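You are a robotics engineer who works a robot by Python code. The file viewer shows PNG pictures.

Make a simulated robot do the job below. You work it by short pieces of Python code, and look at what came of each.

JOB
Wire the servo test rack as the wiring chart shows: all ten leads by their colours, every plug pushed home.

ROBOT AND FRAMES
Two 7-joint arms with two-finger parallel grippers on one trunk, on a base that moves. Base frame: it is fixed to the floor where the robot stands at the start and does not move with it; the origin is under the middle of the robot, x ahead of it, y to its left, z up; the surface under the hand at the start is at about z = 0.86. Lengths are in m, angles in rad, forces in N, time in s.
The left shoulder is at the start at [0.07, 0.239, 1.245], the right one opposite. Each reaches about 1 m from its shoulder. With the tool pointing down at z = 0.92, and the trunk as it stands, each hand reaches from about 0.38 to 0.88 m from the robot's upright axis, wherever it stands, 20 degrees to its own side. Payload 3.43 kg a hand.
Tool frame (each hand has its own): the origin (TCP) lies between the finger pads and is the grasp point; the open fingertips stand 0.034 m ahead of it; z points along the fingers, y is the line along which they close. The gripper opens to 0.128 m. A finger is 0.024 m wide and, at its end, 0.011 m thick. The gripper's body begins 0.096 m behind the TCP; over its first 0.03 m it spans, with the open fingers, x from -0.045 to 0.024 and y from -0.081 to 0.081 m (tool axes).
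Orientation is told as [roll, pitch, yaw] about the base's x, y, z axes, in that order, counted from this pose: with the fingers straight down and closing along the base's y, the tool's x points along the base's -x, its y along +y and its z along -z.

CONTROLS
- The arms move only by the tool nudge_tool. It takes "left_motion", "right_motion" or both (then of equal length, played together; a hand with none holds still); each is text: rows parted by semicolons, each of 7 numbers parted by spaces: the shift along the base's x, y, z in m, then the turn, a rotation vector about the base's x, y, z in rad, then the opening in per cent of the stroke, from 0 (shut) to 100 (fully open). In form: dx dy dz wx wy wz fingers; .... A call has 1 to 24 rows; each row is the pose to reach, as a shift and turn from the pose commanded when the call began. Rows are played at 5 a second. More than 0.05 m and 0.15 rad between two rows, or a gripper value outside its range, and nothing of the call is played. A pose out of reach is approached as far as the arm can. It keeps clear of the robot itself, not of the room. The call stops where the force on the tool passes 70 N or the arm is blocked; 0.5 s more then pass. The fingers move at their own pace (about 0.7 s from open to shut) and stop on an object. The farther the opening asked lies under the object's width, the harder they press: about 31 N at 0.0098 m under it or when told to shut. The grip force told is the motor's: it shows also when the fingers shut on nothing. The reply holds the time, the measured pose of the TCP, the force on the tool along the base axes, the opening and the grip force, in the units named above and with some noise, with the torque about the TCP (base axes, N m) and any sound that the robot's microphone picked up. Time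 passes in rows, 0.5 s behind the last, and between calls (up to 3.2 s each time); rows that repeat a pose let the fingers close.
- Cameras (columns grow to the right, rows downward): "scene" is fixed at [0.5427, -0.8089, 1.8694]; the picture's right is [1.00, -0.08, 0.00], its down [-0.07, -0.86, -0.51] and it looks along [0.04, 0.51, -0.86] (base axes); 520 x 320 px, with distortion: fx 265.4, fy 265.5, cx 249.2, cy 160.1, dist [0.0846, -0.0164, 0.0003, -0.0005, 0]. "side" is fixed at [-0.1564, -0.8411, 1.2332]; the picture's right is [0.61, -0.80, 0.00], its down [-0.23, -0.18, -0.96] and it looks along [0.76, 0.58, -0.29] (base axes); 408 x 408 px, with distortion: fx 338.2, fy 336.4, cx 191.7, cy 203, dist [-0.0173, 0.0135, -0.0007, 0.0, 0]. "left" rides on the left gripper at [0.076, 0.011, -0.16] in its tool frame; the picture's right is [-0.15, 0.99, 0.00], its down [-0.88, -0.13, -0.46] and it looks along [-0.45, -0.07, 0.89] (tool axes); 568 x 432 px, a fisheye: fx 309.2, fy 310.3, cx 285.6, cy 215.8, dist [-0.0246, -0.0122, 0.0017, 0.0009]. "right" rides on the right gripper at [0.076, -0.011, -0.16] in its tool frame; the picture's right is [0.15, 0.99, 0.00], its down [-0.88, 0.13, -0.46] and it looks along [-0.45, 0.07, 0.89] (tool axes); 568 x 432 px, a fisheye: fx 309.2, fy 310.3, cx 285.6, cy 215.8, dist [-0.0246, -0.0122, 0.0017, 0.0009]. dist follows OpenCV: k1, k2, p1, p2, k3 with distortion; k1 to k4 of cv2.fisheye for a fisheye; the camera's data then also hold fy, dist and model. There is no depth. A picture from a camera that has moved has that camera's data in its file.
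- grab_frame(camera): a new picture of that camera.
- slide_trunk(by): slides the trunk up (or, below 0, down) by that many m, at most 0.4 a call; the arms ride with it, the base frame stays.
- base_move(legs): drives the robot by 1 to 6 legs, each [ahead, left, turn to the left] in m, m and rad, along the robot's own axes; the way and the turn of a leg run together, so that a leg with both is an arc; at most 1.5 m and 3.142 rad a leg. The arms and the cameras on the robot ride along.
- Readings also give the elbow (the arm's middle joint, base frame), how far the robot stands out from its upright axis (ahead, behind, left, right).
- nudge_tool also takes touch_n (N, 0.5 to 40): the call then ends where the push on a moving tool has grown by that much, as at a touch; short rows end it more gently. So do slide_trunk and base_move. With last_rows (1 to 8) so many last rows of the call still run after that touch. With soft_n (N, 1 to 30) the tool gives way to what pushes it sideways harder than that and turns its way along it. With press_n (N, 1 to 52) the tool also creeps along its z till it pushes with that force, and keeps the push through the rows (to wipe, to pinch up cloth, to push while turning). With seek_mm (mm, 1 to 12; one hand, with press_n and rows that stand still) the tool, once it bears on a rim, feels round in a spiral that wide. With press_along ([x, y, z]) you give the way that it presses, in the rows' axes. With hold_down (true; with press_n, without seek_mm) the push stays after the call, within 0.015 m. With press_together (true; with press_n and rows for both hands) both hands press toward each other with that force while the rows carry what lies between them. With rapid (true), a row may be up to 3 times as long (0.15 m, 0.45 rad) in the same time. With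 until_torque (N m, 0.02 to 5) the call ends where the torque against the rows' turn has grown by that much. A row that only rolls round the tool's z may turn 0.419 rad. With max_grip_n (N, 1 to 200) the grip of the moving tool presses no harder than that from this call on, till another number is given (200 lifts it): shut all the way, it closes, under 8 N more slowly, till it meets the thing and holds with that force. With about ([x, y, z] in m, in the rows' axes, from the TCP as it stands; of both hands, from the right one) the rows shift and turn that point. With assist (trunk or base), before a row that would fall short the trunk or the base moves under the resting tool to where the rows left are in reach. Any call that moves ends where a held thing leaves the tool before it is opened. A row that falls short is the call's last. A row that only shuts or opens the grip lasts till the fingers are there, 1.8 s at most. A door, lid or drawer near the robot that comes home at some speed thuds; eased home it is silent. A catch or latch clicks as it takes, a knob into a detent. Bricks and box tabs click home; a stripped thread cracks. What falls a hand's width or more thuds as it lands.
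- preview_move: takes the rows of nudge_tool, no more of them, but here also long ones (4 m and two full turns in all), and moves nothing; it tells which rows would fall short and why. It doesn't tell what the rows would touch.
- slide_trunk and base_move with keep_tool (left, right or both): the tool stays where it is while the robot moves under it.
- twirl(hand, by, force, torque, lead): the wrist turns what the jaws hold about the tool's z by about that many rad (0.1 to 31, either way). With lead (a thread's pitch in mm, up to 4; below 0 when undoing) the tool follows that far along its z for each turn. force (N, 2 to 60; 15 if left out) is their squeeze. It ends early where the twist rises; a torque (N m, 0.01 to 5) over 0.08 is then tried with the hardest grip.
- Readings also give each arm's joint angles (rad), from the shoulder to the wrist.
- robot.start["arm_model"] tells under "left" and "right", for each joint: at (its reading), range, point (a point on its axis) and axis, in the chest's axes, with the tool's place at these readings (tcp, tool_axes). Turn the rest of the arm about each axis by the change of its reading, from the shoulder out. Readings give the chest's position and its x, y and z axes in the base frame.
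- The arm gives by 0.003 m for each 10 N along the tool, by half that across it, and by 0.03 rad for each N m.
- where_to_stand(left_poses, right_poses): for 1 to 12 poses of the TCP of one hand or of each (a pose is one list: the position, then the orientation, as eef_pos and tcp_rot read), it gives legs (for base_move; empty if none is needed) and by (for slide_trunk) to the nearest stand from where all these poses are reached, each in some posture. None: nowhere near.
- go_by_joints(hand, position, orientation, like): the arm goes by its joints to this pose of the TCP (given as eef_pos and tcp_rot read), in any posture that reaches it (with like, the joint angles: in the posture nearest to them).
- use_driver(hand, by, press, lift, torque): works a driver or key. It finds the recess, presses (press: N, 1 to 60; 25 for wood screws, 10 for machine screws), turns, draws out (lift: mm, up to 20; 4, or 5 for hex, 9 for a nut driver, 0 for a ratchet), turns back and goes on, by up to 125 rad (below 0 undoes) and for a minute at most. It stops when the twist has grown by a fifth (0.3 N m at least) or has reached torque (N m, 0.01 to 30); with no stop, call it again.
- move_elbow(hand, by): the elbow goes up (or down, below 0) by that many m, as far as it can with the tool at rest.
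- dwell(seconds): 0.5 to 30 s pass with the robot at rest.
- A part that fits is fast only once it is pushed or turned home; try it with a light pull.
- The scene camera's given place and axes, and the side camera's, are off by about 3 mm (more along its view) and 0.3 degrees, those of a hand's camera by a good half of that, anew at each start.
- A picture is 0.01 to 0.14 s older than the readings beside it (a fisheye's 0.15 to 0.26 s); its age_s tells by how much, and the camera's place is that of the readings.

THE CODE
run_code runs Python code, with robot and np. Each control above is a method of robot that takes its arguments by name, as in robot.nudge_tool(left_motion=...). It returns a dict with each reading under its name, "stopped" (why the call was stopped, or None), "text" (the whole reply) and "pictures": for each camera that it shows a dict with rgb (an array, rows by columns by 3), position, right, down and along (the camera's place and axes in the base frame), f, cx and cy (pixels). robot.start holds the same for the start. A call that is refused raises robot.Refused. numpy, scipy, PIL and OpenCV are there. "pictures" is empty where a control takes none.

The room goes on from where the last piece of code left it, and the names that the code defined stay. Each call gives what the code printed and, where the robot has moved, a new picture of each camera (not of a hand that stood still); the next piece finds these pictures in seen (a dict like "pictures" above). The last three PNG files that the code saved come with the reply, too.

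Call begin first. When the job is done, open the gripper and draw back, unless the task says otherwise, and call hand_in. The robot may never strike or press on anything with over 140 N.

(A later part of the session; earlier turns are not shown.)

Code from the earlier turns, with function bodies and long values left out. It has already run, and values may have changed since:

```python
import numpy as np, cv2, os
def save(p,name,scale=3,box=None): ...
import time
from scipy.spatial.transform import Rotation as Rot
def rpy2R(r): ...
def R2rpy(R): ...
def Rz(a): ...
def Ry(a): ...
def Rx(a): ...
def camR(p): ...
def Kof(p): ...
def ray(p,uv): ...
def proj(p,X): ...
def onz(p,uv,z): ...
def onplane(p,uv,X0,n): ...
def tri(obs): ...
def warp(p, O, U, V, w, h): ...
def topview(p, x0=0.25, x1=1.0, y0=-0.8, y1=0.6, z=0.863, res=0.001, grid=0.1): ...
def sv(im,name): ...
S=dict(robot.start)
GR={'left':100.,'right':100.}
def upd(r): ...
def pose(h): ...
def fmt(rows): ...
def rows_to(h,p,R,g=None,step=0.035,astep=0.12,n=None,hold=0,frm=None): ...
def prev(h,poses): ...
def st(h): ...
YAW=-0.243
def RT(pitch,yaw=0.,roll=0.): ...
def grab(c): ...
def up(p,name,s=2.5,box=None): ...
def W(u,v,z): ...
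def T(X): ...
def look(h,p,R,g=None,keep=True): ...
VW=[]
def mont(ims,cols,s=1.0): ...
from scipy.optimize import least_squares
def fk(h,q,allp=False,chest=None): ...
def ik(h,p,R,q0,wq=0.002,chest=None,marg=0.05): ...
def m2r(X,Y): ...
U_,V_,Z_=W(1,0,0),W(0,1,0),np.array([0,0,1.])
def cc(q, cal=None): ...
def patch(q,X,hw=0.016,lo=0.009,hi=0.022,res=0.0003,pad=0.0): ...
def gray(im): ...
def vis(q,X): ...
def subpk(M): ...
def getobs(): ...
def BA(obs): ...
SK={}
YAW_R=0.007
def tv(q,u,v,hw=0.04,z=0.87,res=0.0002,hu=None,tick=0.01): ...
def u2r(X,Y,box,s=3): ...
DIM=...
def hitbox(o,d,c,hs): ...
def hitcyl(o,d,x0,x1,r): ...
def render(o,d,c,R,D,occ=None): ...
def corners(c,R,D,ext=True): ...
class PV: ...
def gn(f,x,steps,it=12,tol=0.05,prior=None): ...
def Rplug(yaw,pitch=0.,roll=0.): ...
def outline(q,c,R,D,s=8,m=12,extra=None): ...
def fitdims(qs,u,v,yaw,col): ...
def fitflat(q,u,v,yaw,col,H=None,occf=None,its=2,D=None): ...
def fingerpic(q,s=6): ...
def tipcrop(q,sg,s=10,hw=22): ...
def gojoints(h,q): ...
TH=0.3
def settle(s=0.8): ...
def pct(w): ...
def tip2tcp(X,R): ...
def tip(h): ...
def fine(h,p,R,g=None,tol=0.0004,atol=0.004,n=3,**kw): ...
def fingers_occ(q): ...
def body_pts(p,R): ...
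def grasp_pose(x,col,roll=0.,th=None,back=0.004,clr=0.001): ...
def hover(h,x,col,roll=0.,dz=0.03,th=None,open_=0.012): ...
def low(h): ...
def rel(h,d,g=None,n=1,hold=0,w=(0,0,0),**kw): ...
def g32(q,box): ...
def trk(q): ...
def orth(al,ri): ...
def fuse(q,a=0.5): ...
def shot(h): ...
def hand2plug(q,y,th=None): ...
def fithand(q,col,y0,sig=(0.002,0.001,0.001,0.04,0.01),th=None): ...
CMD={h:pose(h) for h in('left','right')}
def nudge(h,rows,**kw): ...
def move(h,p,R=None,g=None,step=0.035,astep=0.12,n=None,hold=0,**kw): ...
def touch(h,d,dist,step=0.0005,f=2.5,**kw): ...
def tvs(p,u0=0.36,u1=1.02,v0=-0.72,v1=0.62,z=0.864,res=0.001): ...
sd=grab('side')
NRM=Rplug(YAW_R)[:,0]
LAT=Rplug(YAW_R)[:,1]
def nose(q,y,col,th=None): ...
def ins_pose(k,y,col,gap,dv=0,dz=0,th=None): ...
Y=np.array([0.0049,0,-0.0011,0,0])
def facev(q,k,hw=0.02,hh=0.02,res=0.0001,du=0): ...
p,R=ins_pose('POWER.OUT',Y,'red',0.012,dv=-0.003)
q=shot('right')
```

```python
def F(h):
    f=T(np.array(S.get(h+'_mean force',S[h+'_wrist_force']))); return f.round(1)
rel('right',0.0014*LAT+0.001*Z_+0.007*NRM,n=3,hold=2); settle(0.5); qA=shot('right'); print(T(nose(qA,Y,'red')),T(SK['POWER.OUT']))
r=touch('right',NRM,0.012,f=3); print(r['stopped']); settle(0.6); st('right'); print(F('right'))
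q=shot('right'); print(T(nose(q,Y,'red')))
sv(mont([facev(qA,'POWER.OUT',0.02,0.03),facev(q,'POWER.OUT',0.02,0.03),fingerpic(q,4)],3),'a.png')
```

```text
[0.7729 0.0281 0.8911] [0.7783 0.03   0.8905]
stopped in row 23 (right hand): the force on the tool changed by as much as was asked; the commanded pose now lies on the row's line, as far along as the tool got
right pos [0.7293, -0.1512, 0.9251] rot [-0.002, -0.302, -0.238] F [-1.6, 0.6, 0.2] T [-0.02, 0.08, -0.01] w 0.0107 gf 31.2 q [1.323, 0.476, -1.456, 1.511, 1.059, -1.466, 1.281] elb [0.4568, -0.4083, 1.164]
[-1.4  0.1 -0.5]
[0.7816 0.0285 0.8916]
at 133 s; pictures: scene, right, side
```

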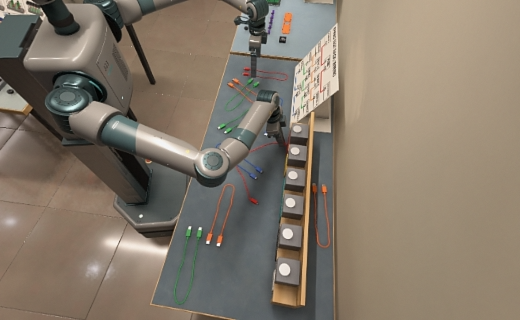

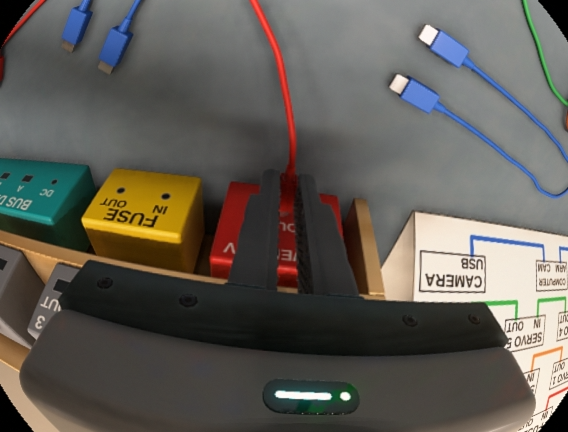

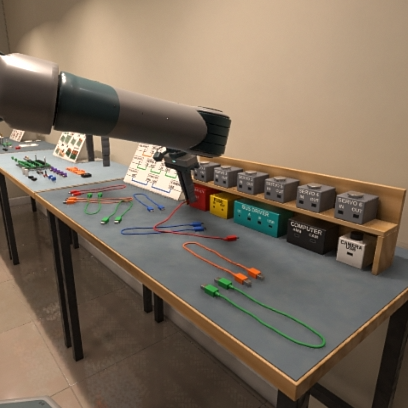

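View /workdir/runs/start0/a.png

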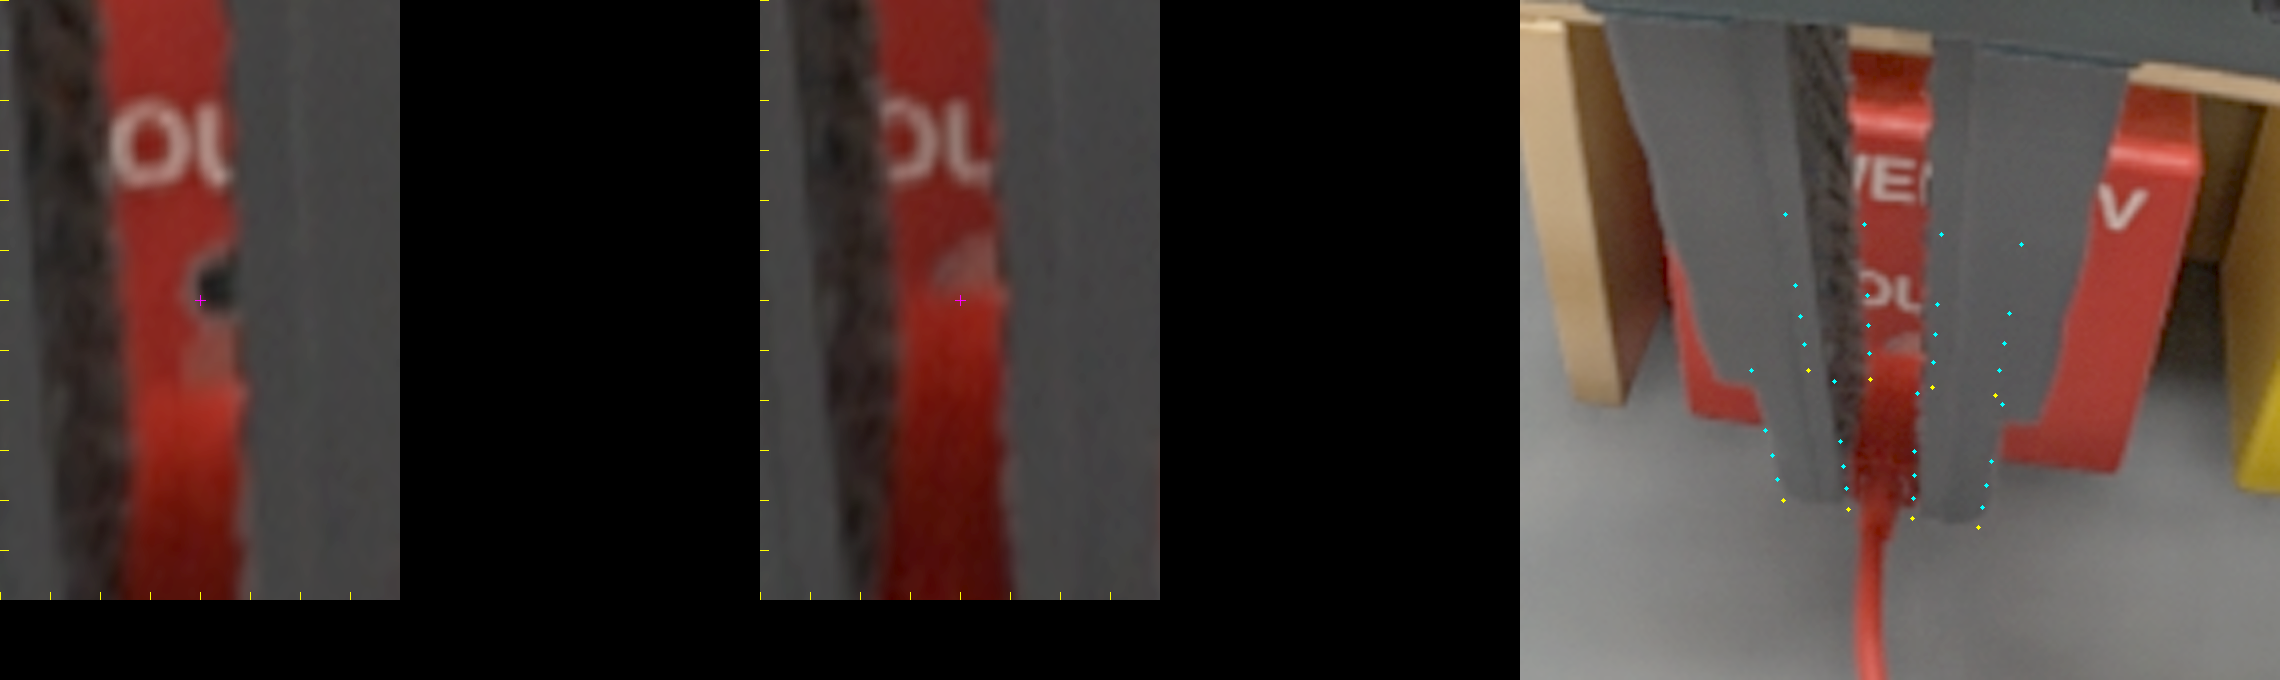

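```python
def row(ims,H=None):
    H=H or max(x.shape[0] for x in ims)
    ims=[np.pad(x,((0,max(0,H-x.shape[0])),(0,4),(0,0)))[:H] for x in ims]; M=np.hstack(ims)
    if M.shape[1]>1900: M=cv2.resize(M,None,fx=1900/M.shape[1],fy=1900/M.shape[1],interpolation=cv2.INTER_AREA)
    return M
for i in range(8):
    r=rel('right',0.0015*NRM,n=2,hold=3)
    f=F('right'); print(i,T(nose(pose('right'),Y,'red')),f,S['right_wrist_torque'],S['right_gripper_width'])
    if f[0]<-16 or r['stopped']: break
print(r['text'])
q=shot('right'); sv(row([facev(q,'POWER.OUT',0.02,0.03),fingerpic(q,4)]),'a.png')
```

```text
0 [0.7811 0.0289 0.8918] [-4.9 -0.2 -0.3] [0.05, 0.15, 0.0] 0.0107
1 [0.7812 0.0288 0.8921] [-8.  -0.8  0.1] [0.03, 0.26, -0.02] 0.0107
2 [0.7813 0.029  0.892 ] [-10.1  -1.1   0.2] [0.05, 0.3, -0.06] 0.0107
3 [0.7827 0.0285 0.8914] [-13.9  -2.4   0.6] [0.04, 0.43, -0.11] 0.0107
4 [0.7827 0.0288 0.8913] [-17.3  -2.    0.6] [0.05, 0.5, -0.07] 0.0107
t: 138.1
left_eef_pos: [0.6534, 0.2313, 1.0298]
left_tcp_rot: [0.002, 0.004, -0.241]
left_wrist_force: [0.2, -0.3, 0.7]
left_mean force: [-0.21, -0.08, -0.04]
left_wrist_torque: [0.0, -0.02, 0.0]
left_gripper_width: 0.1279
left_grasp_force: 0.1
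left_joint angles: [1.513, 0.672, -1.456, 1.613, -1.614, 1.655, -2.447]
left_elbow: [0.4243, 0.4789, 1.2418]
right_eef_pos: [0.7318, -0.1519, 0.9255]
right_tcp_rot: [-0.003, -0.282, -0.236]
right_wrist_force: [-17.2, 2.0, 0.4]
right_mean force: [-17.26, 2.17, 0.64]
right_wrist_torque: [0.05, 0.5, -0.07]
right_gripper_width: 0.0107
right_grasp_force: 31.1
right_joint angles: [1.325, 0.464, -1.45, 1.478, 1.08, -1.47, 1.253]
right_elbow: [0.4566, -0.4044, 1.1663]
right joints allow a turn about the tool's z of: [2.793, -4.363]
trunk travel left (down, up): [-0.739, 0.201]
robot x, y, heading: [-0.0013, -0.0005, -0.002]
stands out: [0.755, 0.299, 0.559, 0.479]
chest position: [0.0025, 0.0014, 1.2586]
chest axes: [[1.0, 0.0, -0.0026], [0.0, 1.0, -0.0007], [0.0026, 0.0007, 1.0]]
at 138 s; pictures: scene, side, a.png
```

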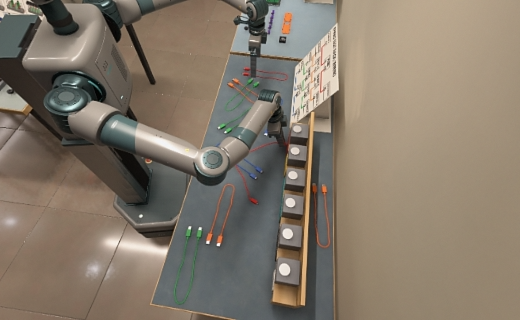

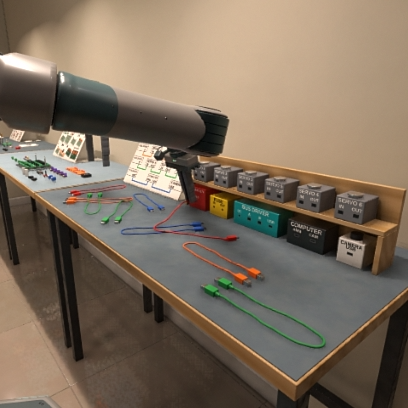

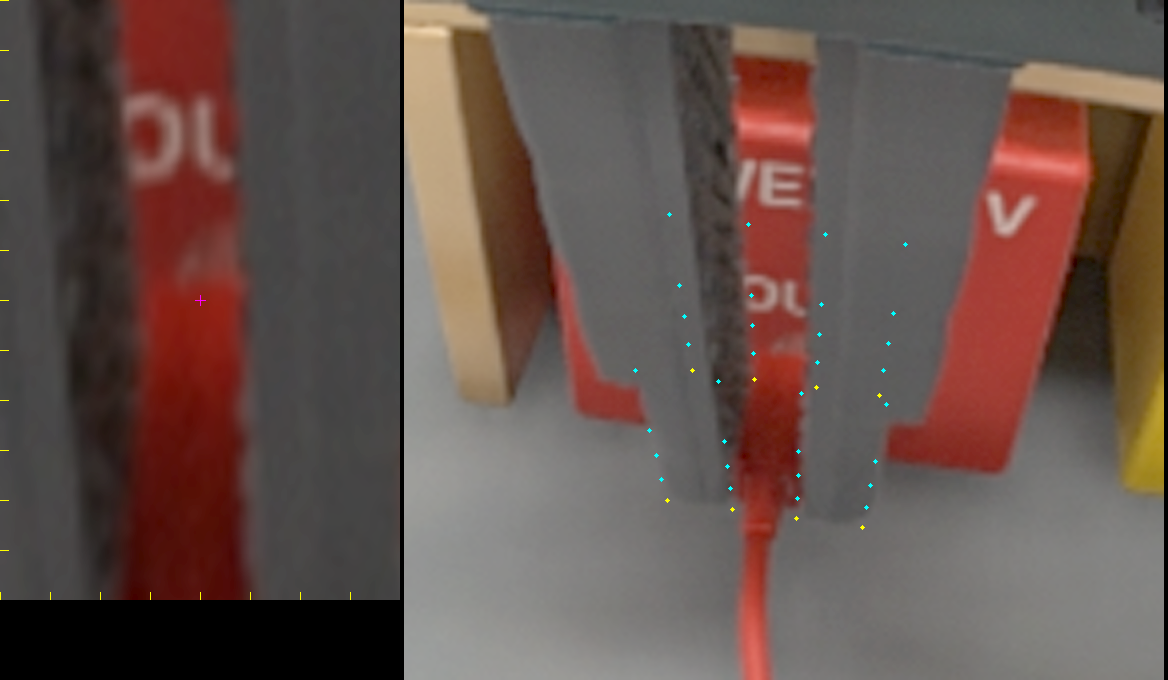

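```python
rel('right',-0.009*NRM,n=4,hold=3); print(T(nose(pose('right'),Y,'red')),F('right'))
def seek(h,f=15,mm=3,rows=2):
    r=nudge(h,[[0,0,0,0,0,0,GR[h]]]*rows,press_n=f,seek_mm=mm,press_along=[float(a) for a in NRM])
    return r
r=seek('right'); print(r['text'])
print(T(nose(pose('right'),Y,'red')))
settle(0.5);print(T(nose(pose('right'),Y,'red')),F('right'))
q=shot('right'); sv(row([facev(q,'POWER.OUT',0.02,0.03),fingerpic(q,4)]),'a.png')
```

```text
[0.7818 0.0282 0.8916] [-0.6 -0.  -0.4]
STOPPED: stopped in row 2 (right hand): it sank and bears again, or is held from two sides; the commanded pose is now the measured one
t: 146.3
left_eef_pos: [0.6549, 0.2318, 1.0291]
left_tcp_rot: [0.002, 0.004, -0.241]
left_wrist_force: [-0.4, 0.4, 0.3]
left_mean force: [-0.05, 0.0, 0.07]
left_wrist_torque: [0.0, 0.0, 0.0]
left_gripper_width: 0.1279
left_grasp_force: 0.0
left_joint angles: [1.513, 0.674, -1.456, 1.618, -1.614, 1.655, -2.443]
left_elbow: [0.4277, 0.4794, 1.2445]
right_eef_pos: [0.7408, -0.1544, 0.9267]
right_tcp_rot: [0.007, -0.147, -0.236]
right_wrist_force: [-2.6, 2.0, 0.3]
right_mean force: [-8.77, 2.06, 0.3]
right_wrist_torque: [-0.02, 0.02, 0.02]
right_gripper_width: 0.0107
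right_grasp_force: 31.3
right_joint angles: [1.33, 0.429, -1.401, 1.33, 1.211, -1.508, 1.121]
right_elbow: [0.4603, -0.391, 1.1658]
right joints allow a turn about the tool's z of: [2.443, -4.014]
the right tool went since the first touch: [0.0099, -0.0027, 0.002]
trunk travel left (down, up): [-0.739, 0.201]
robot x, y, heading: [-0.0011, -0.0005, -0.002]
stands out: [0.773, 0.299, 0.559, 0.468]
chest position: [0.0058, 0.0005, 1.2597]
chest axes: [[1.0, -0.0001, -0.0049], [0.0001, 1.0, -0.0005], [0.0049, 0.0005, 1.0]]
stopped in row 2 (right hand): it sank and bears again, or is held from two sides; the commanded pose is now the measured one
[0.7871 0.0289 0.888 ]
[0.7871 0.0289 0.888 ] [-0.9  0.7 -0. ]
at 147 s; pictures: scene, right, side, a.png
```

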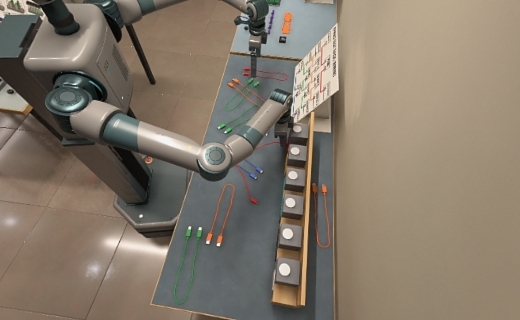

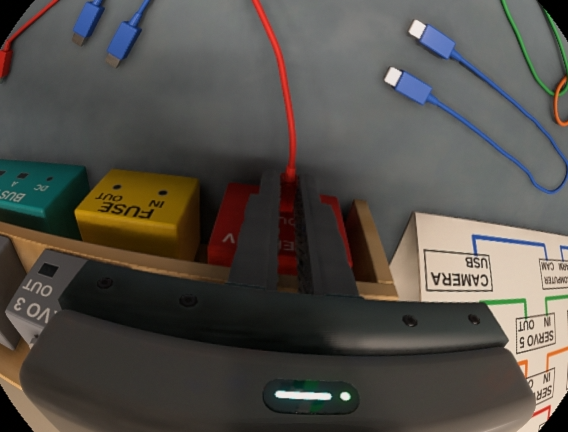

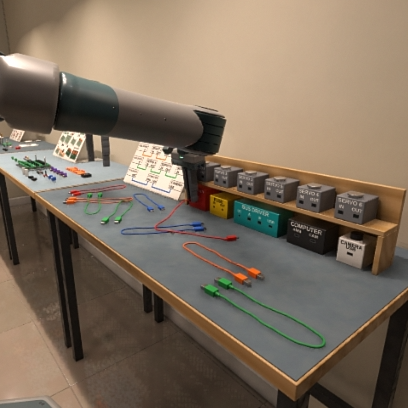

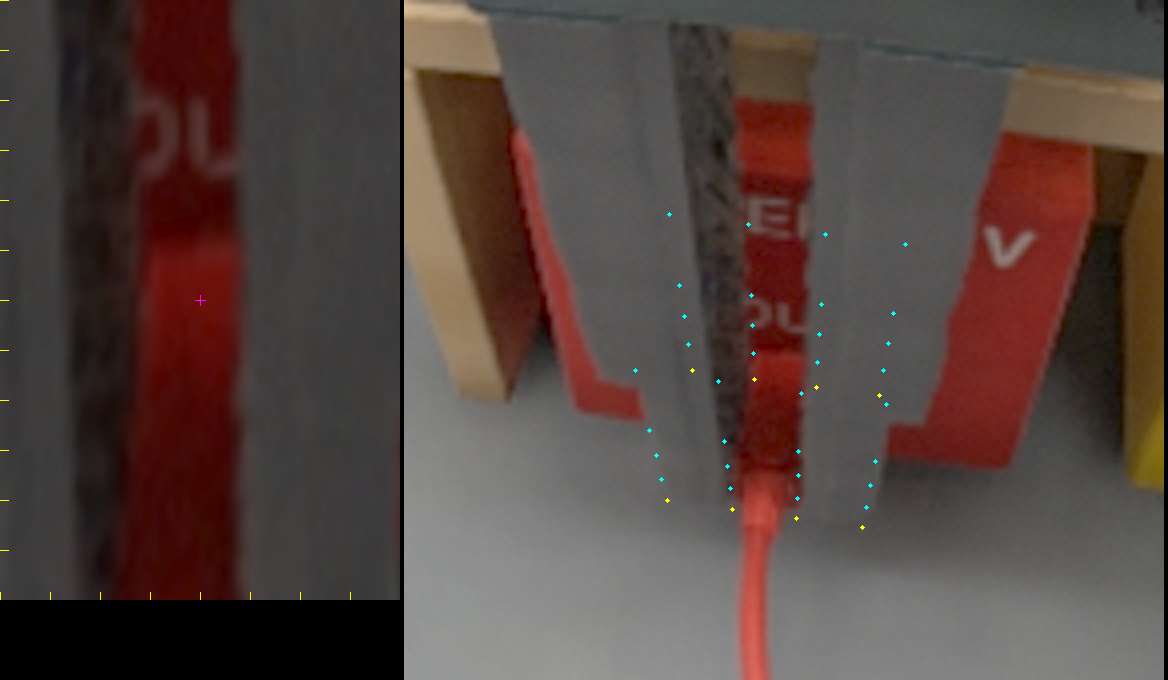

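```python
CMD['right']=q['tcp']
c,Rp=hand2plug(q,Y); mouth=nose(q,Y,'red')-0.007*Rp[:,0]; print('mouth',T(mouth))
p0,R0_=CMD['right']; Rt=RT(TH,YAW_R)
for a in(0.33,0.66,1.0):
    dR=Rot.from_rotvec(a*Rot.from_matrix(Rt@R0_.T).as_rotvec()).as_matrix()
    move('right',mouth+dR@(p0-mouth),dR@R0_,n=4,hold=3)
    print(T(nose(pose('right'),Y,'red')),S['right_tcp_rot'],F('right'),S['right_wrist_torque'])
q=shot('right'); sv(row([facev(q,'POWER.OUT',0.02,0.03),fingerpic(q,4)]),'a.png')
```

```text
mouth [0.7802 0.029  0.8891]
[0.7875 0.028  0.8878] [0.006, -0.196, -0.237] [-1.4 -0.8  1.6] [-0.08, -0.03, -0.01]
[0.7873 0.0285 0.8877] [0.005, -0.244, -0.239] [-0.1 -0.1  0. ] [-0.02, -0.01, -0.01]
[0.7873 0.0301 0.8896] [0.001, -0.294, -0.237] [-0.5 -0.9 -1.1] [-0.02, 0.05, -0.04]
at 151 s; pictures: scene, right, side, a.png
```

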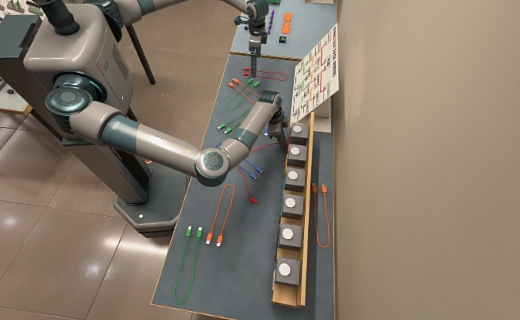

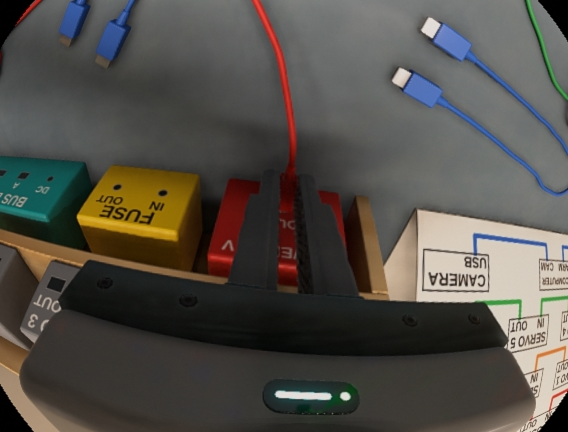

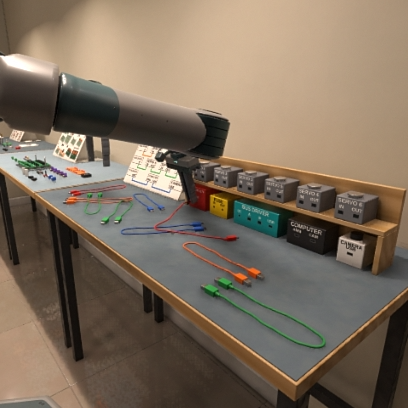

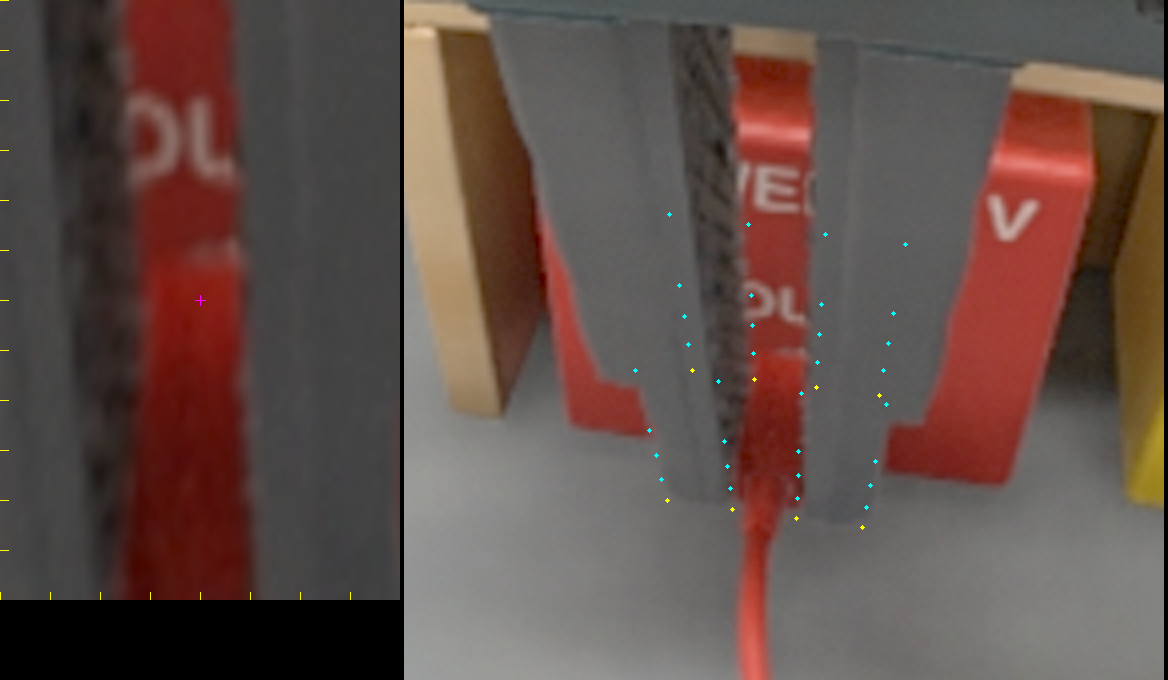

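```python
for i in range(10):
    r=rel('right',0.0015*NRM,n=2,hold=3)
    f=F('right'); print(i,T(nose(pose('right'),Y,'red')),f,S['right_wrist_torque'],S['right_tcp_rot'],S['right_gripper_width'],[k for k in r if 'sound' in k or 'heard' in k])
    if f[0]<-18 or r['stopped']: break
q=shot('right'); sv(row([facev(q,'POWER.OUT',0.02,0.03),fingerpic(q,4)]),'a.png')
```

```text
0 [0.7873 0.0301 0.8895] [-4.3 -1.1 -0.2] [0.06, 0.17, 0.0] [0.001, -0.294, -0.235] 0.0107 []
1 [0.7874 0.0302 0.8896] [-7.7 -1.5  0.5] [0.01, 0.22, -0.02] [0.001, -0.293, -0.235] 0.0107 []
2 [0.7877 0.0277 0.8881] [-8.3 -1.8  0.7] [0.04, 0.28, -0.08] [-0.002, -0.292, -0.235] 0.0107 []
>> heard: snap
3 [0.7907 0.0286 0.8882] [-8.3 -2.6  0.8] [-0.03, 0.25, -0.08] [-0.002, -0.292, -0.235] 0.0107 ['heard']
4 [0.7899 0.0277 0.8886] [-8.9 -2.9 -0.6] [-0.04, 0.3, -0.09] [-0.004, -0.289, -0.237] 0.0107 []
5 [0.7899 0.0279 0.8886] [-12.2  -2.9  -0.8] [0.03, 0.38, -0.08] [-0.003, -0.287, -0.235] 0.0107 []
6 [0.7899 0.0278 0.8886] [-16.9  -4.   -0.3] [-0.01, 0.48, -0.1] [-0.006, -0.283, -0.235] 0.0107 []
7 [0.7899 0.0278 0.8886] [-19.7  -5.   -0. ] [-0.04, 0.53, -0.17] [-0.007, -0.28, -0.235] 0.0107 []
at 160 s; pictures: scene, right, side, a.png
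```

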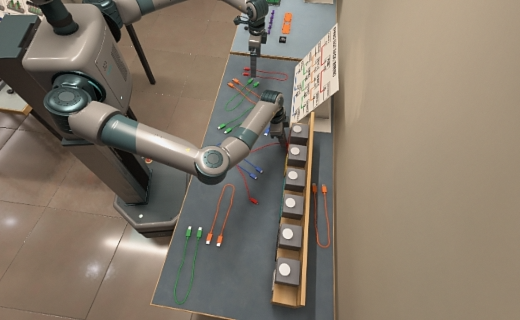

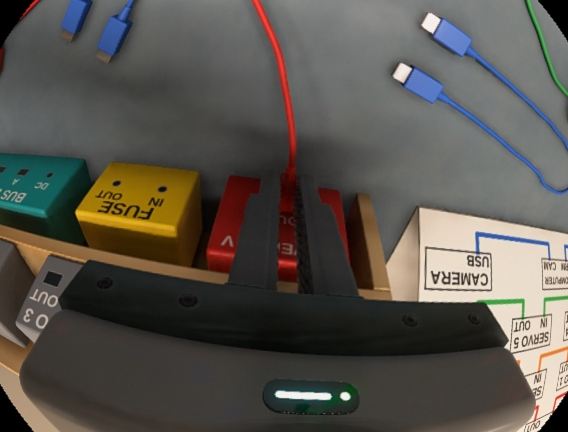

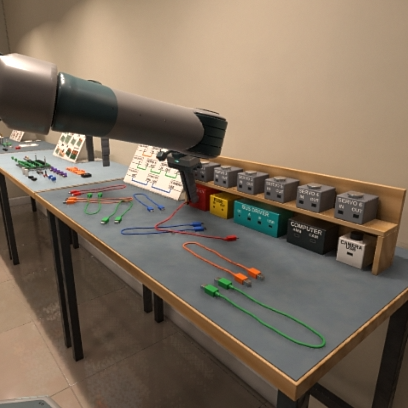

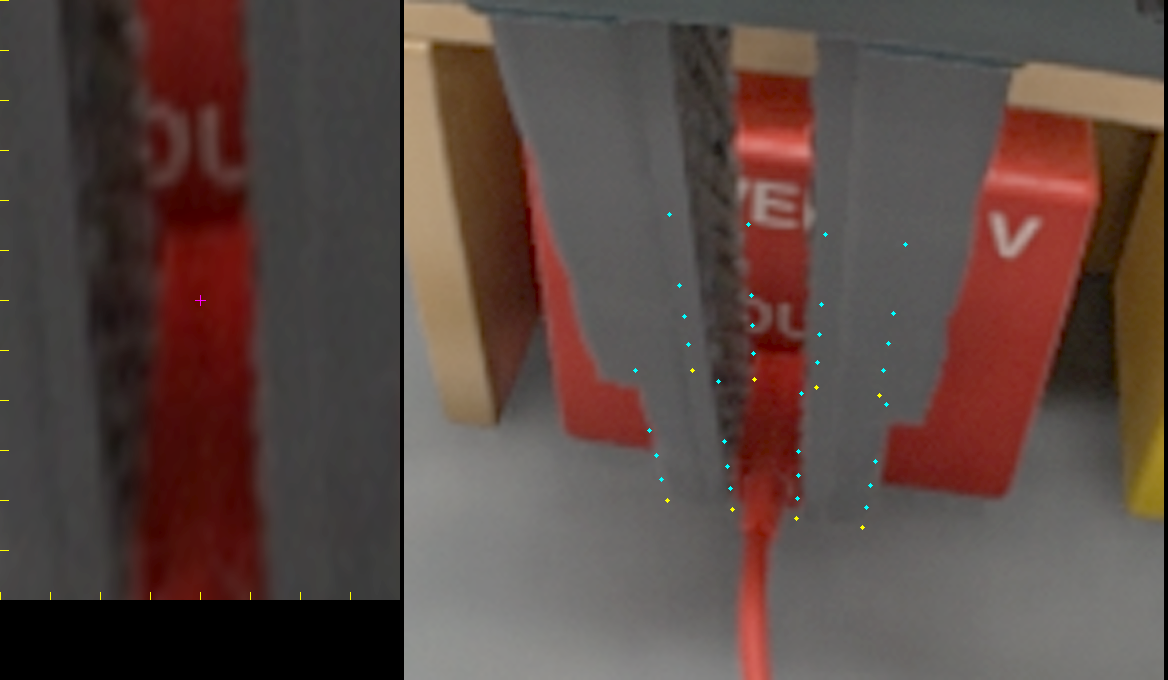

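```python
INS={}
def unload(h,n=6,tol=1.0):
    for i in range(n):
        f=F(h)
        if np.abs(f).max()<tol: break
        d=W(*(f*np.array([0.00042,0.0002,0.0002])))
        rel(h,d,n=2,hold=3)
    return F(h)
rel('right',-0.008*NRM,n=3,hold=3); print(F('right')); print(unload('right')); settle(0.5)
qh=shot('right'); print(T(nose(qh,Y,'red'))); INS['POWER.OUT']=(qh,Y.copy(),'red')
rel('right',-0.0015*NRM,n=2,hold=3); print('pull',F('right'),T(nose(pose('right'),Y,'red')))
rel('right',0.002*NRM,n=2,hold=3); print('back',F('right'))
rel('right',[0,0,0],g=pct(0.0115+0.010),hold=4); st('right')
rel('right',0.03*Z_-0.012*NRM,n=4); rel('right',0.02*Z_-0.03*NRM-0.03*LAT,n=3,hold=2); settle()
q=shot('right'); up(q,'a.png',3,(100,0,480,300))
```

```text
[-4.  -2.5 -1.6]
[-0.7 -0.8  0.3]
[0.7906 0.0276 0.8878]
pull [ 1.9 -0.8 -0.2] [0.79   0.0278 0.8887]
back [ 0.7 -0.8  0.5]
right pos [0.7382, -0.1546, 0.9221] rot [-0.001, -0.303, -0.234] F [-0.5, -0.9, -0.3] T [0.01, 0.02, -0.01] w 0.0222 gf 0.1 q [1.306, 0.464, -1.429, 1.473, 1.044, -1.466, 1.244] elb [0.4557, -0.4009, 1.1583]
at 173 s; pictures: scene, right, side, a.png
```

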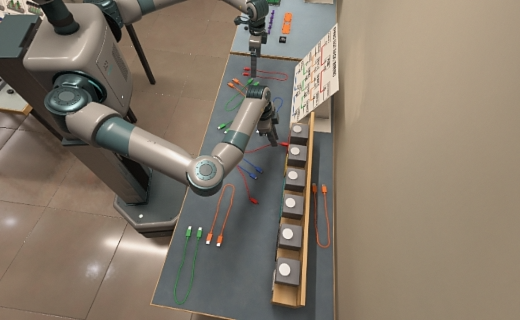

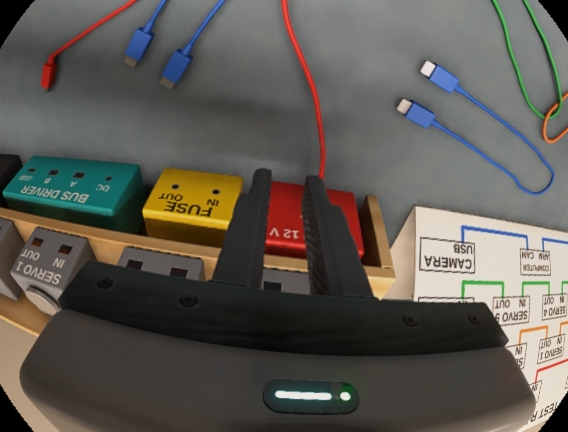

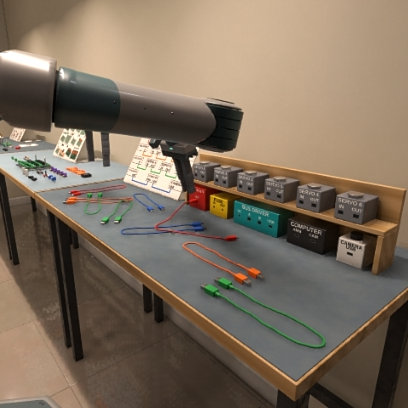

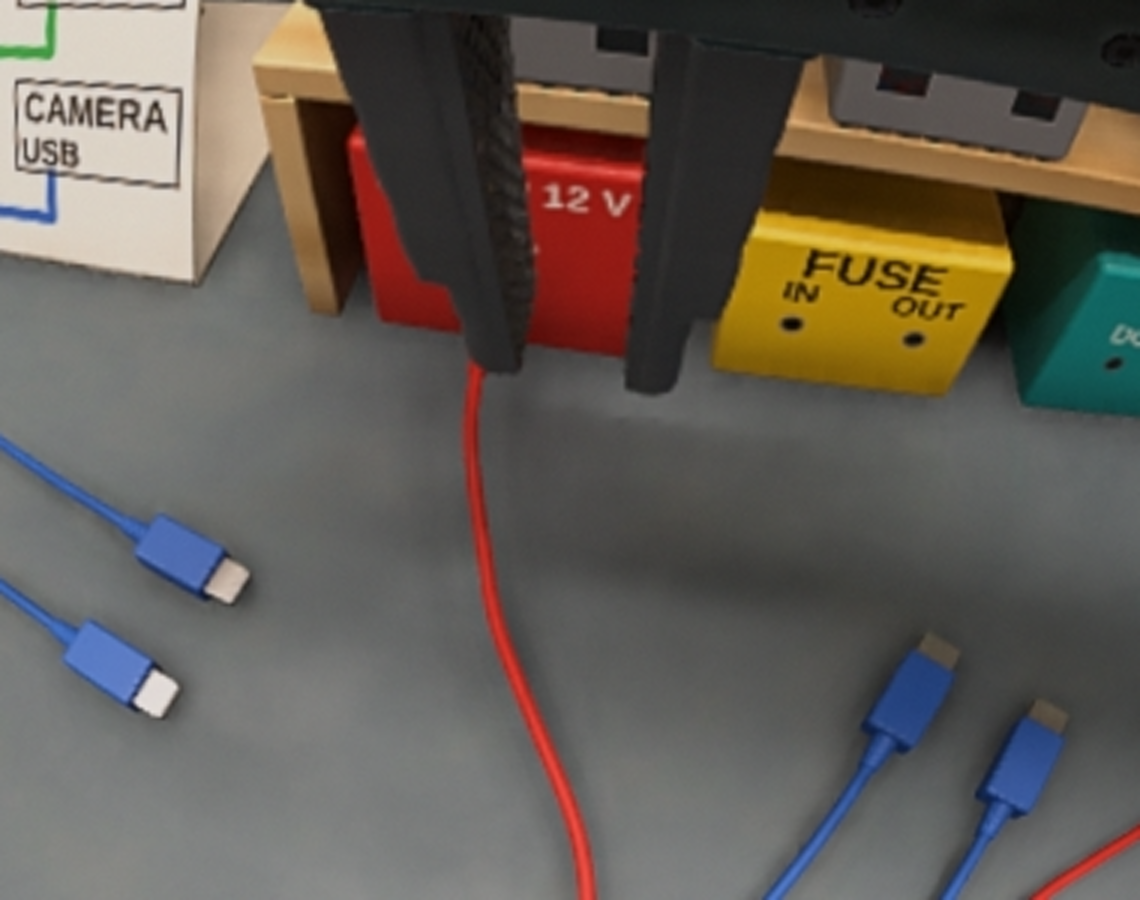

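```python
def look(h,p,R,g=None,keep=False,**kw):
    r=move(h,p,R,g=g,hold=2,**kw); settle(0.8); q=shot(h)
    if keep: VW.append(q)
    return q
VW=[fuse(q) for q in VW]
for q in VW: q.setdefault('w',0.1279)
move('right',W(0.68,0.0,0.98),RT(0.4,0.2),g=100)
q=look('right',W(0.70,-0.02,0.96),RT(0.45,0.6)); up(q,'a.png',4,(150,60,450,290))
U0=0.781
def FP(v,z,du=0):
    v=np.atleast_1d(v); z=np.atleast_1d(z)
    return np.stack([U0+YAW_R*(0.03-v)+du,v,z+0*v],1)@Rz(YAW).T
def facestrip(q,v0,v1,z0=0.855,z1=1.035,res=0.0004):
    return warp(cc(q),FP(v1,z1)[0],(FP(v1-res,z1)-FP(v1,z1))[0],-Z_*res,int(round((v1-v0)/res)),int(round((z1-z0)/res)))
def ticks(im,v0,v1,z0=0.855,z1=1.035,res=0.0004):
    im=im.copy()
    for b in np.arange(np.ceil(v0/0.02),v1/0.02)*0.02:
        i=int(round((v1-b)/res)); cv2.line(im,(i,0),(i,6),(255,255,0),1); cv2.putText(im,'%d'%round(b*100),(i-10,18),0,0.38,(255,255,0),1)
    for a in np.arange(np.ceil(z0/0.02),z1/0.02)*0.02:
        j=int(round((z1-a)/res)); cv2.line(im,(0,j),(6,j),(255,255,0),1); cv2.putText(im,'%d'%round(a*100),(8,j+4),0,0.38,(255,255,0),1)
    return im
def segs(L): return np.hstack([ticks(facestrip(VW[i],a,b),a,b) for i,a,b in L])
sv(np.vstack([segs([(0,-0.03,0.1),(7,-0.14,-0.03),(9,-0.25,-0.14),(11,-0.35,-0.25),(13,-0.6,-0.35)]),segs([(7,-0.03,0.1),(1,-0.14,-0.03),(9,-0.35,-0.14),(11,-0.6,-0.35)])[:,:1750]]),'b.png')
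```

```text
at 176 s; pictures: scene, right, side, a.png, b.png
```

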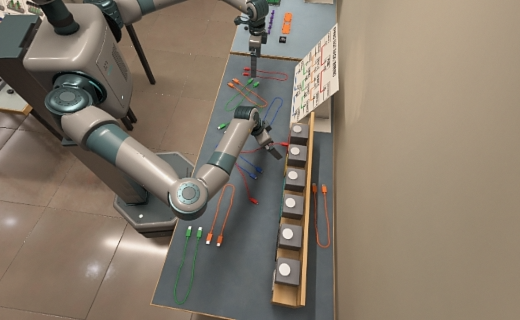

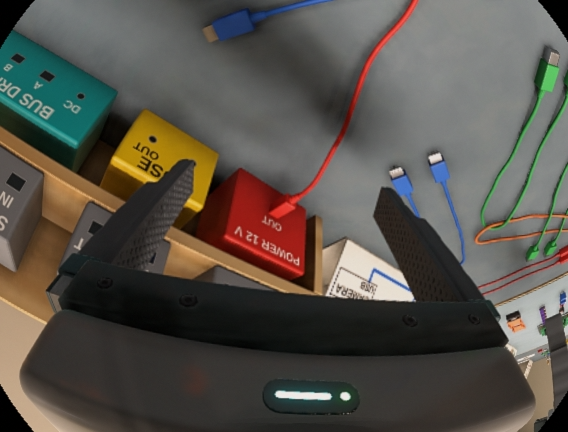

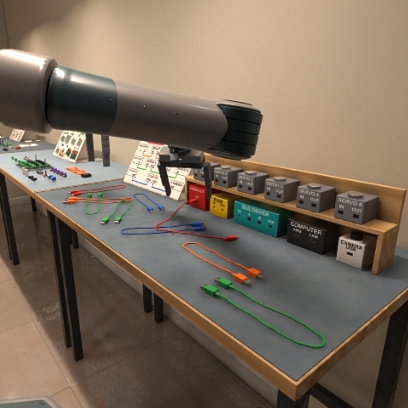

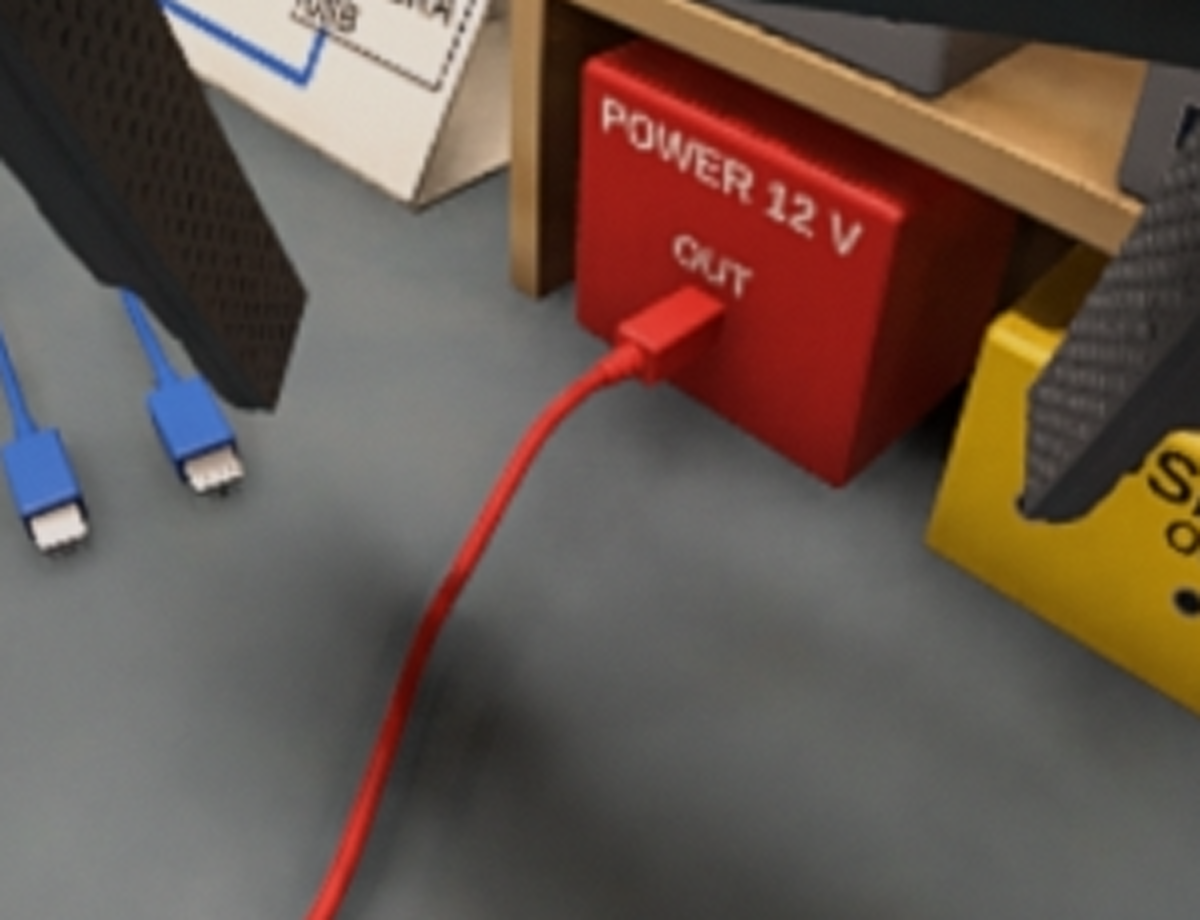

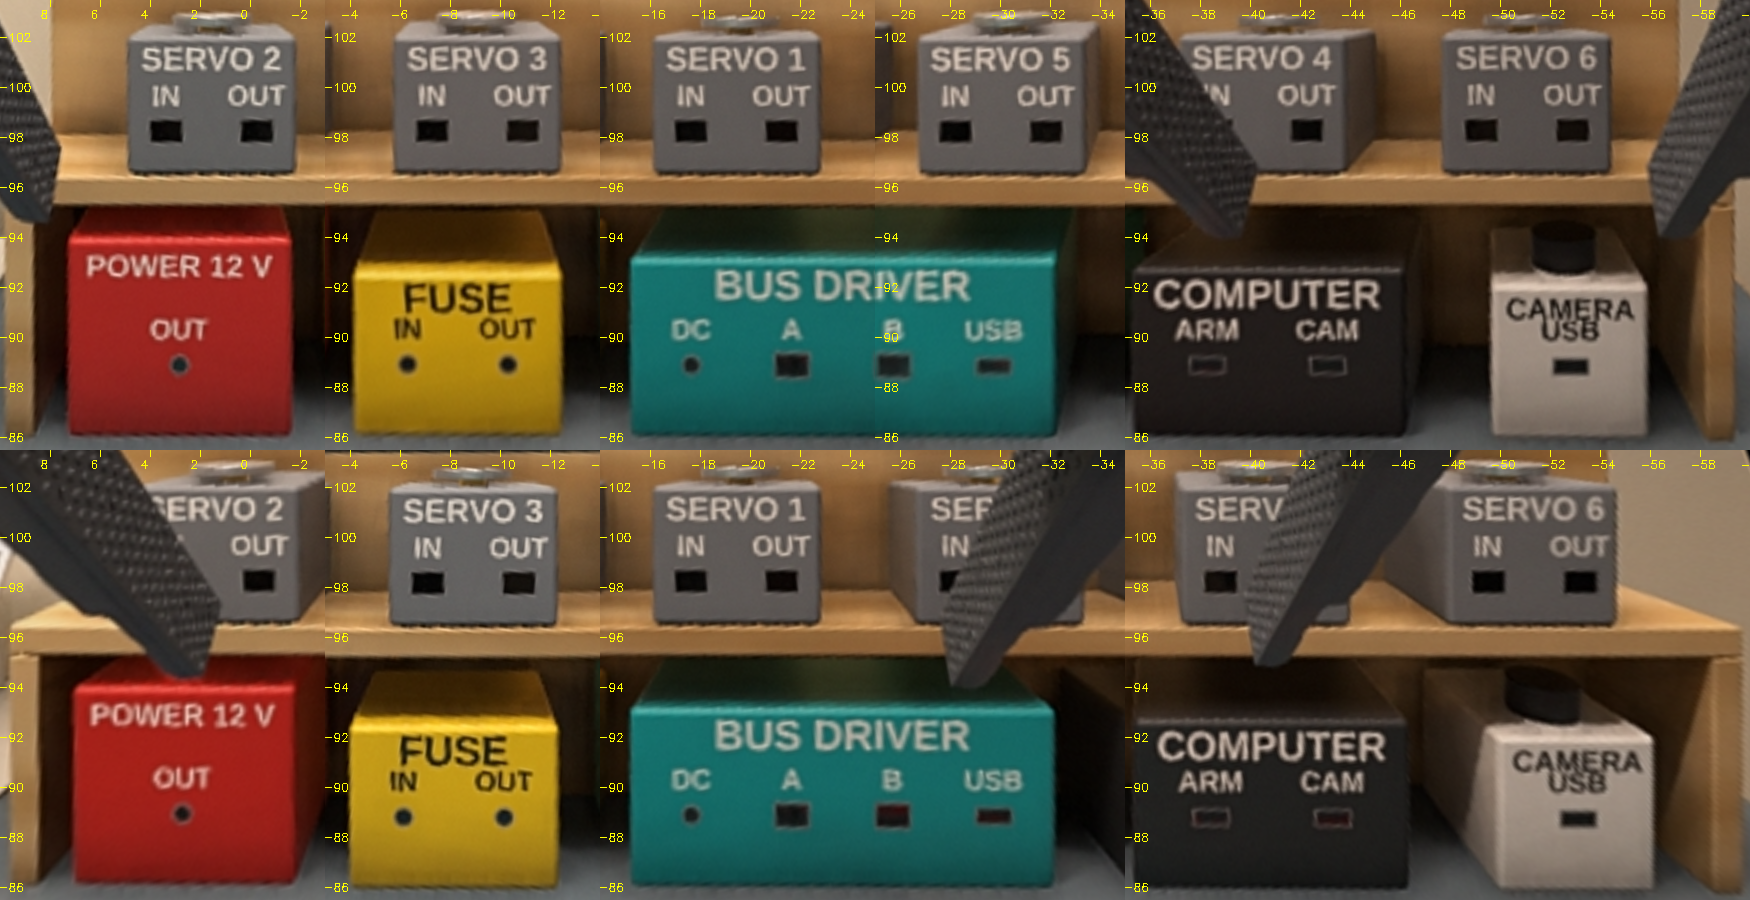

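```python
SV0={k:(T(SK[k])[1]-0.0018,0.8885 if SK[k][2]<0.93 else 0.9825) for k in SK}
FE=[]
for k,(v,z) in SV0.items():
    FE.append(dict(n=k,v=v,z=z,hw=0.0095,hh=0.007)); FE.append(dict(n=k+'.l',v=v,z=z+0.0145,hw=0.0125 if 'OUT' in k or 'USB' in k or 'COMP' in k else 0.0095,hh=0.006))
for i in '231546':
    c=(SV0['S%s.IN'%i][0]+SV0['S%s.OUT'%i][0])/2
    for d in(-0.019,0,0.019): FE.append(dict(n='t'+i,v=c+d,z=1.0115,hw=0.0105,hh=0.0065))
for z,vs in((0.9285,(0.056,0.037,0.018,0.0)),(0.9155,(-0.072,-0.093)),(0.9205,(-0.196,-0.216,-0.237,-0.258,-0.278)),(0.917,(-0.373,-0.396,-0.419,-0.442)),(0.911,(-0.514,-0.541))):
    for v in vs: FE.append(dict(n='t',v=v,z=z,hw=0.0115,hh=0.007))
RES=0.00025
def fpatch(Q,f,pad=0.,vz=None):
    v,z=vz if vz is not None else (f['v'],f['z']); w=2*int(round((f['hw']+pad)/RES))+1; h=2*int(round((f['hh']+pad)/RES))+1
    O=FP(v+(w//2)*RES,z+(h//2)*RES)[0]
    return warp(Q,O,(FP(v-RES,z)-FP(v,z))[0],-Z_*RES,w,h)
def gmask(q):
    h=q['hand']; m=np.ones((432,568),np.uint8); Q=cc(q); p,R=q['tcp']; w=q['w']
    body={'left':[(0,432),(55,335),(75,292),(230,282),(488,247),(525,260),(568,350),(568,432)],'right':[(0,432),(40,290),(80,256),(300,288),(495,297),(512,345),(568,432)]}[h]
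    cv2.fillPoly(m,[np.array(body)],0)
    for sg in(-1,1):
        for y1,z0,z1 in((.0115,-.02,.035),(.018,-.1,.008)):
            pts=proj(Q,[p+R@np.array([x,sg*(w/2+y),z]) for x in(-.012,.012) for y in(0,y1) for z in np.linspace(z0,z1,4)])
            cv2.fillConvexPoly(m,cv2.convexHull(pts.round().astype(np.int32)),0)
    return m
def fvis(Q,m,f):
    X=FP(f['v']+np.array([-1,0,1,-1,0,1,-1,0,1])*f['hw'],f['z']+np.array([-1,-1,-1,0,0,0,1,1,1])*f['hh']); uv=proj(Q,X)
    if (uv<4).any() or (uv[:,0]>563).any() or (uv[:,1]>427).any(): return 0
    if (np.hypot(uv[:,0]-285,uv[:,1]-216)>315).any(): return 0
    if not m[uv[:,1].round().astype(int),uv[:,0].round().astype(int)].all(): return 0
    d=X[4]-Q['position']; n=np.linalg.norm(d); return max(d@U_/n,0)/n
def chan(im): return im.astype(np.float32).mean(2)
def hp(g): return g-cv2.GaussianBlur(g,(0,0),20,borderType=cv2.BORDER_REFLECT)
QS=[cc(q) for q in VW]; MS=[gmask(q) for q in VW]
for f in FE:
    sc=[fvis(Q,m,f) for Q,m in zip(QS,MS)]; f['ref']=int(np.argmax(sc)); f['t']=chan(fpatch(QS[f['ref']],f))
def fmatch(Q,m,pad=0.005,minv=1.6,minc=0.85):
    out=[]
    for j,f in enumerate(FE):
        s=fvis(Q,m,f)
        if s<minv: continue
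        g=chan(fpatch(Q,f,pad)); r=subpk(cv2.matchTemplate(g,f['t'],cv2.TM_CCOEFF_NORMED))
        if r is None or r[2]<minc: continue
        dx=(r[0]-(g.shape[1]-f['t'].shape[1])/2)*RES; dy=(r[1]-(g.shape[0]-f['t'].shape[0])/2)*RES
        out.append((j,proj(Q,FP(f['v']-dx,f['z']-dy))[0],r[2]))
    return out
def shiftcam(Q,x):
    o=dict(Q); Rn=Rot.from_rotvec(x[3:6]).as_matrix()@camR(Q); o['position']=Q['position']+x[:3]; o['right'],o['down'],o['along']=Rn.T; return o
from scipy.sparse import lil_matrix
def mapBA(QC):
    global U0,YAW_R
    OB=[fmatch(Q,m) for Q,m in zip(QC,MS)]; nv=len(QS); nf=len(FE)
    J=[np.array([o[0] for o in ob],int) for ob in OB]; UV=[np.array([o[1] for o in ob]).reshape(-1,2) for ob in OB]
    vz0=np.array([[f['v'],f['z']] for f in FE])
    def pts(x): vz=x[2+6*nv:].reshape(-1,2); return np.c_[x[0]+x[1]*(0.03-vz[:,0]),vz]@Rz(YAW).T
    def fun(x):
        X=pts(x); r=[(proj(shiftcam(QS[i],x[2+6*i:8+6*i]),X[J[i]])-UV[i]).ravel()/0.15 for i in range(nv)]
        pr=x[2:2+6*nv].reshape(-1,6)/np.array([.001]*3+[.003]*3)
        return np.r_[np.concatenate(r),pr.ravel(),(x[2+6*nv:]-vz0.ravel())/0.05]
    x0=np.r_[U0,YAW_R,np.zeros(6*nv),vz0.ravel()]
    s=least_squares(fun,x0,x_scale=0.001,loss='soft_l1',f_scale=2,max_nfev=25); x=s.x; U0,YAW_R=x[:2]
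    for f,vz in zip(FE,x[2+6*nv:].reshape(-1,2)): f['v'],f['z']=vz
    n=sum(len(j) for j in J); print('n',n,'rms px',np.sqrt((s.fun[:2*n]**2).mean())*0.15,'U0',U0,'yaw',YAW_R)
    return [shiftcam(QS[i],x[2+6*i:8+6*i]) for i in range(nv)],x[2:2+6*nv].reshape(-1,6)
t0=time.time(); QC,dx=mapBA(QS)
# refresh templates as the mean of the best views
for f in FE:
    sc=np.array([fvis(Q,m,f) for Q,m in zip(QC,MS)]); idx=[i for i in np.argsort(-sc)[:4] if sc[i]>0.7*sc.max()]
    f['rgb']=np.mean([fpatch(QC[i],f).astype(np.float32) for i in idx],0); f['t']=f['rgb'].mean(2)
QC,dx=mapBA(QC); print(time.time()-t0); print(np.c_[T(dx[:,:3]),T(dx[:,3:])]*1000)
```

```text
n 450 rms px 0.06261589112376235 U0 0.7807881267959018 yaw -0.0006356309911732068
n 470 rms px 0.06107239234888302 U0 0.7807665717206365 yaw -0.0005296410383654107
23.489911794662476
[[ 1.4054 -0.3766 -0.1539  0.5274  1.3726 -0.5901]
 [ 0.7715 -1.1775  0.8941  0.2988  1.4466  1.4186]
 [-0.0801 -0.5864 -0.9936 -2.3961 -0.228  -1.9002]
 [ 0.3809 -0.0656 -0.5468  0.4887 -2.6157  2.608 ]
 [ 0.5455  0.9072  0.4187 -0.1807  0.4332  0.5222]
 [ 0.6342  0.4515  0.4538 -0.1289  0.9219  1.0499]
 [ 0.4832 -0.096  -0.2491  0.0505 -1.8136 -0.6749]
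 [-0.1498  0.6206 -0.3789 -0.0127 -0.342   0.641 ]
 [-0.3975 -0.4196 -0.2231  2.3775 -3.5722  1.2346]
 [-0.1808 -0.5118  0.1957 -0.95    0.7049  0.5972]
 [-0.0536  0.5764 -0.6391  0.4653 -3.6741  1.2956]
 [-0.0348  0.2018  0.2258  0.3433  0.8413  3.085 ]
 [-1.5744 -0.0904  0.1077  2.781   0.0315  0.1493]
 [-0.4759  0.2747 -0.1261  0.0662  0.07    2.429 ]
 [-0.9198 -0.3214  0.5291  0.1387 -0.4022  1.2345]
 [-0.4437  0.4172  0.4493 -0.4237  0.9446  0.1943]]
at 176 s; pictures: none, as the robot has not moved
```

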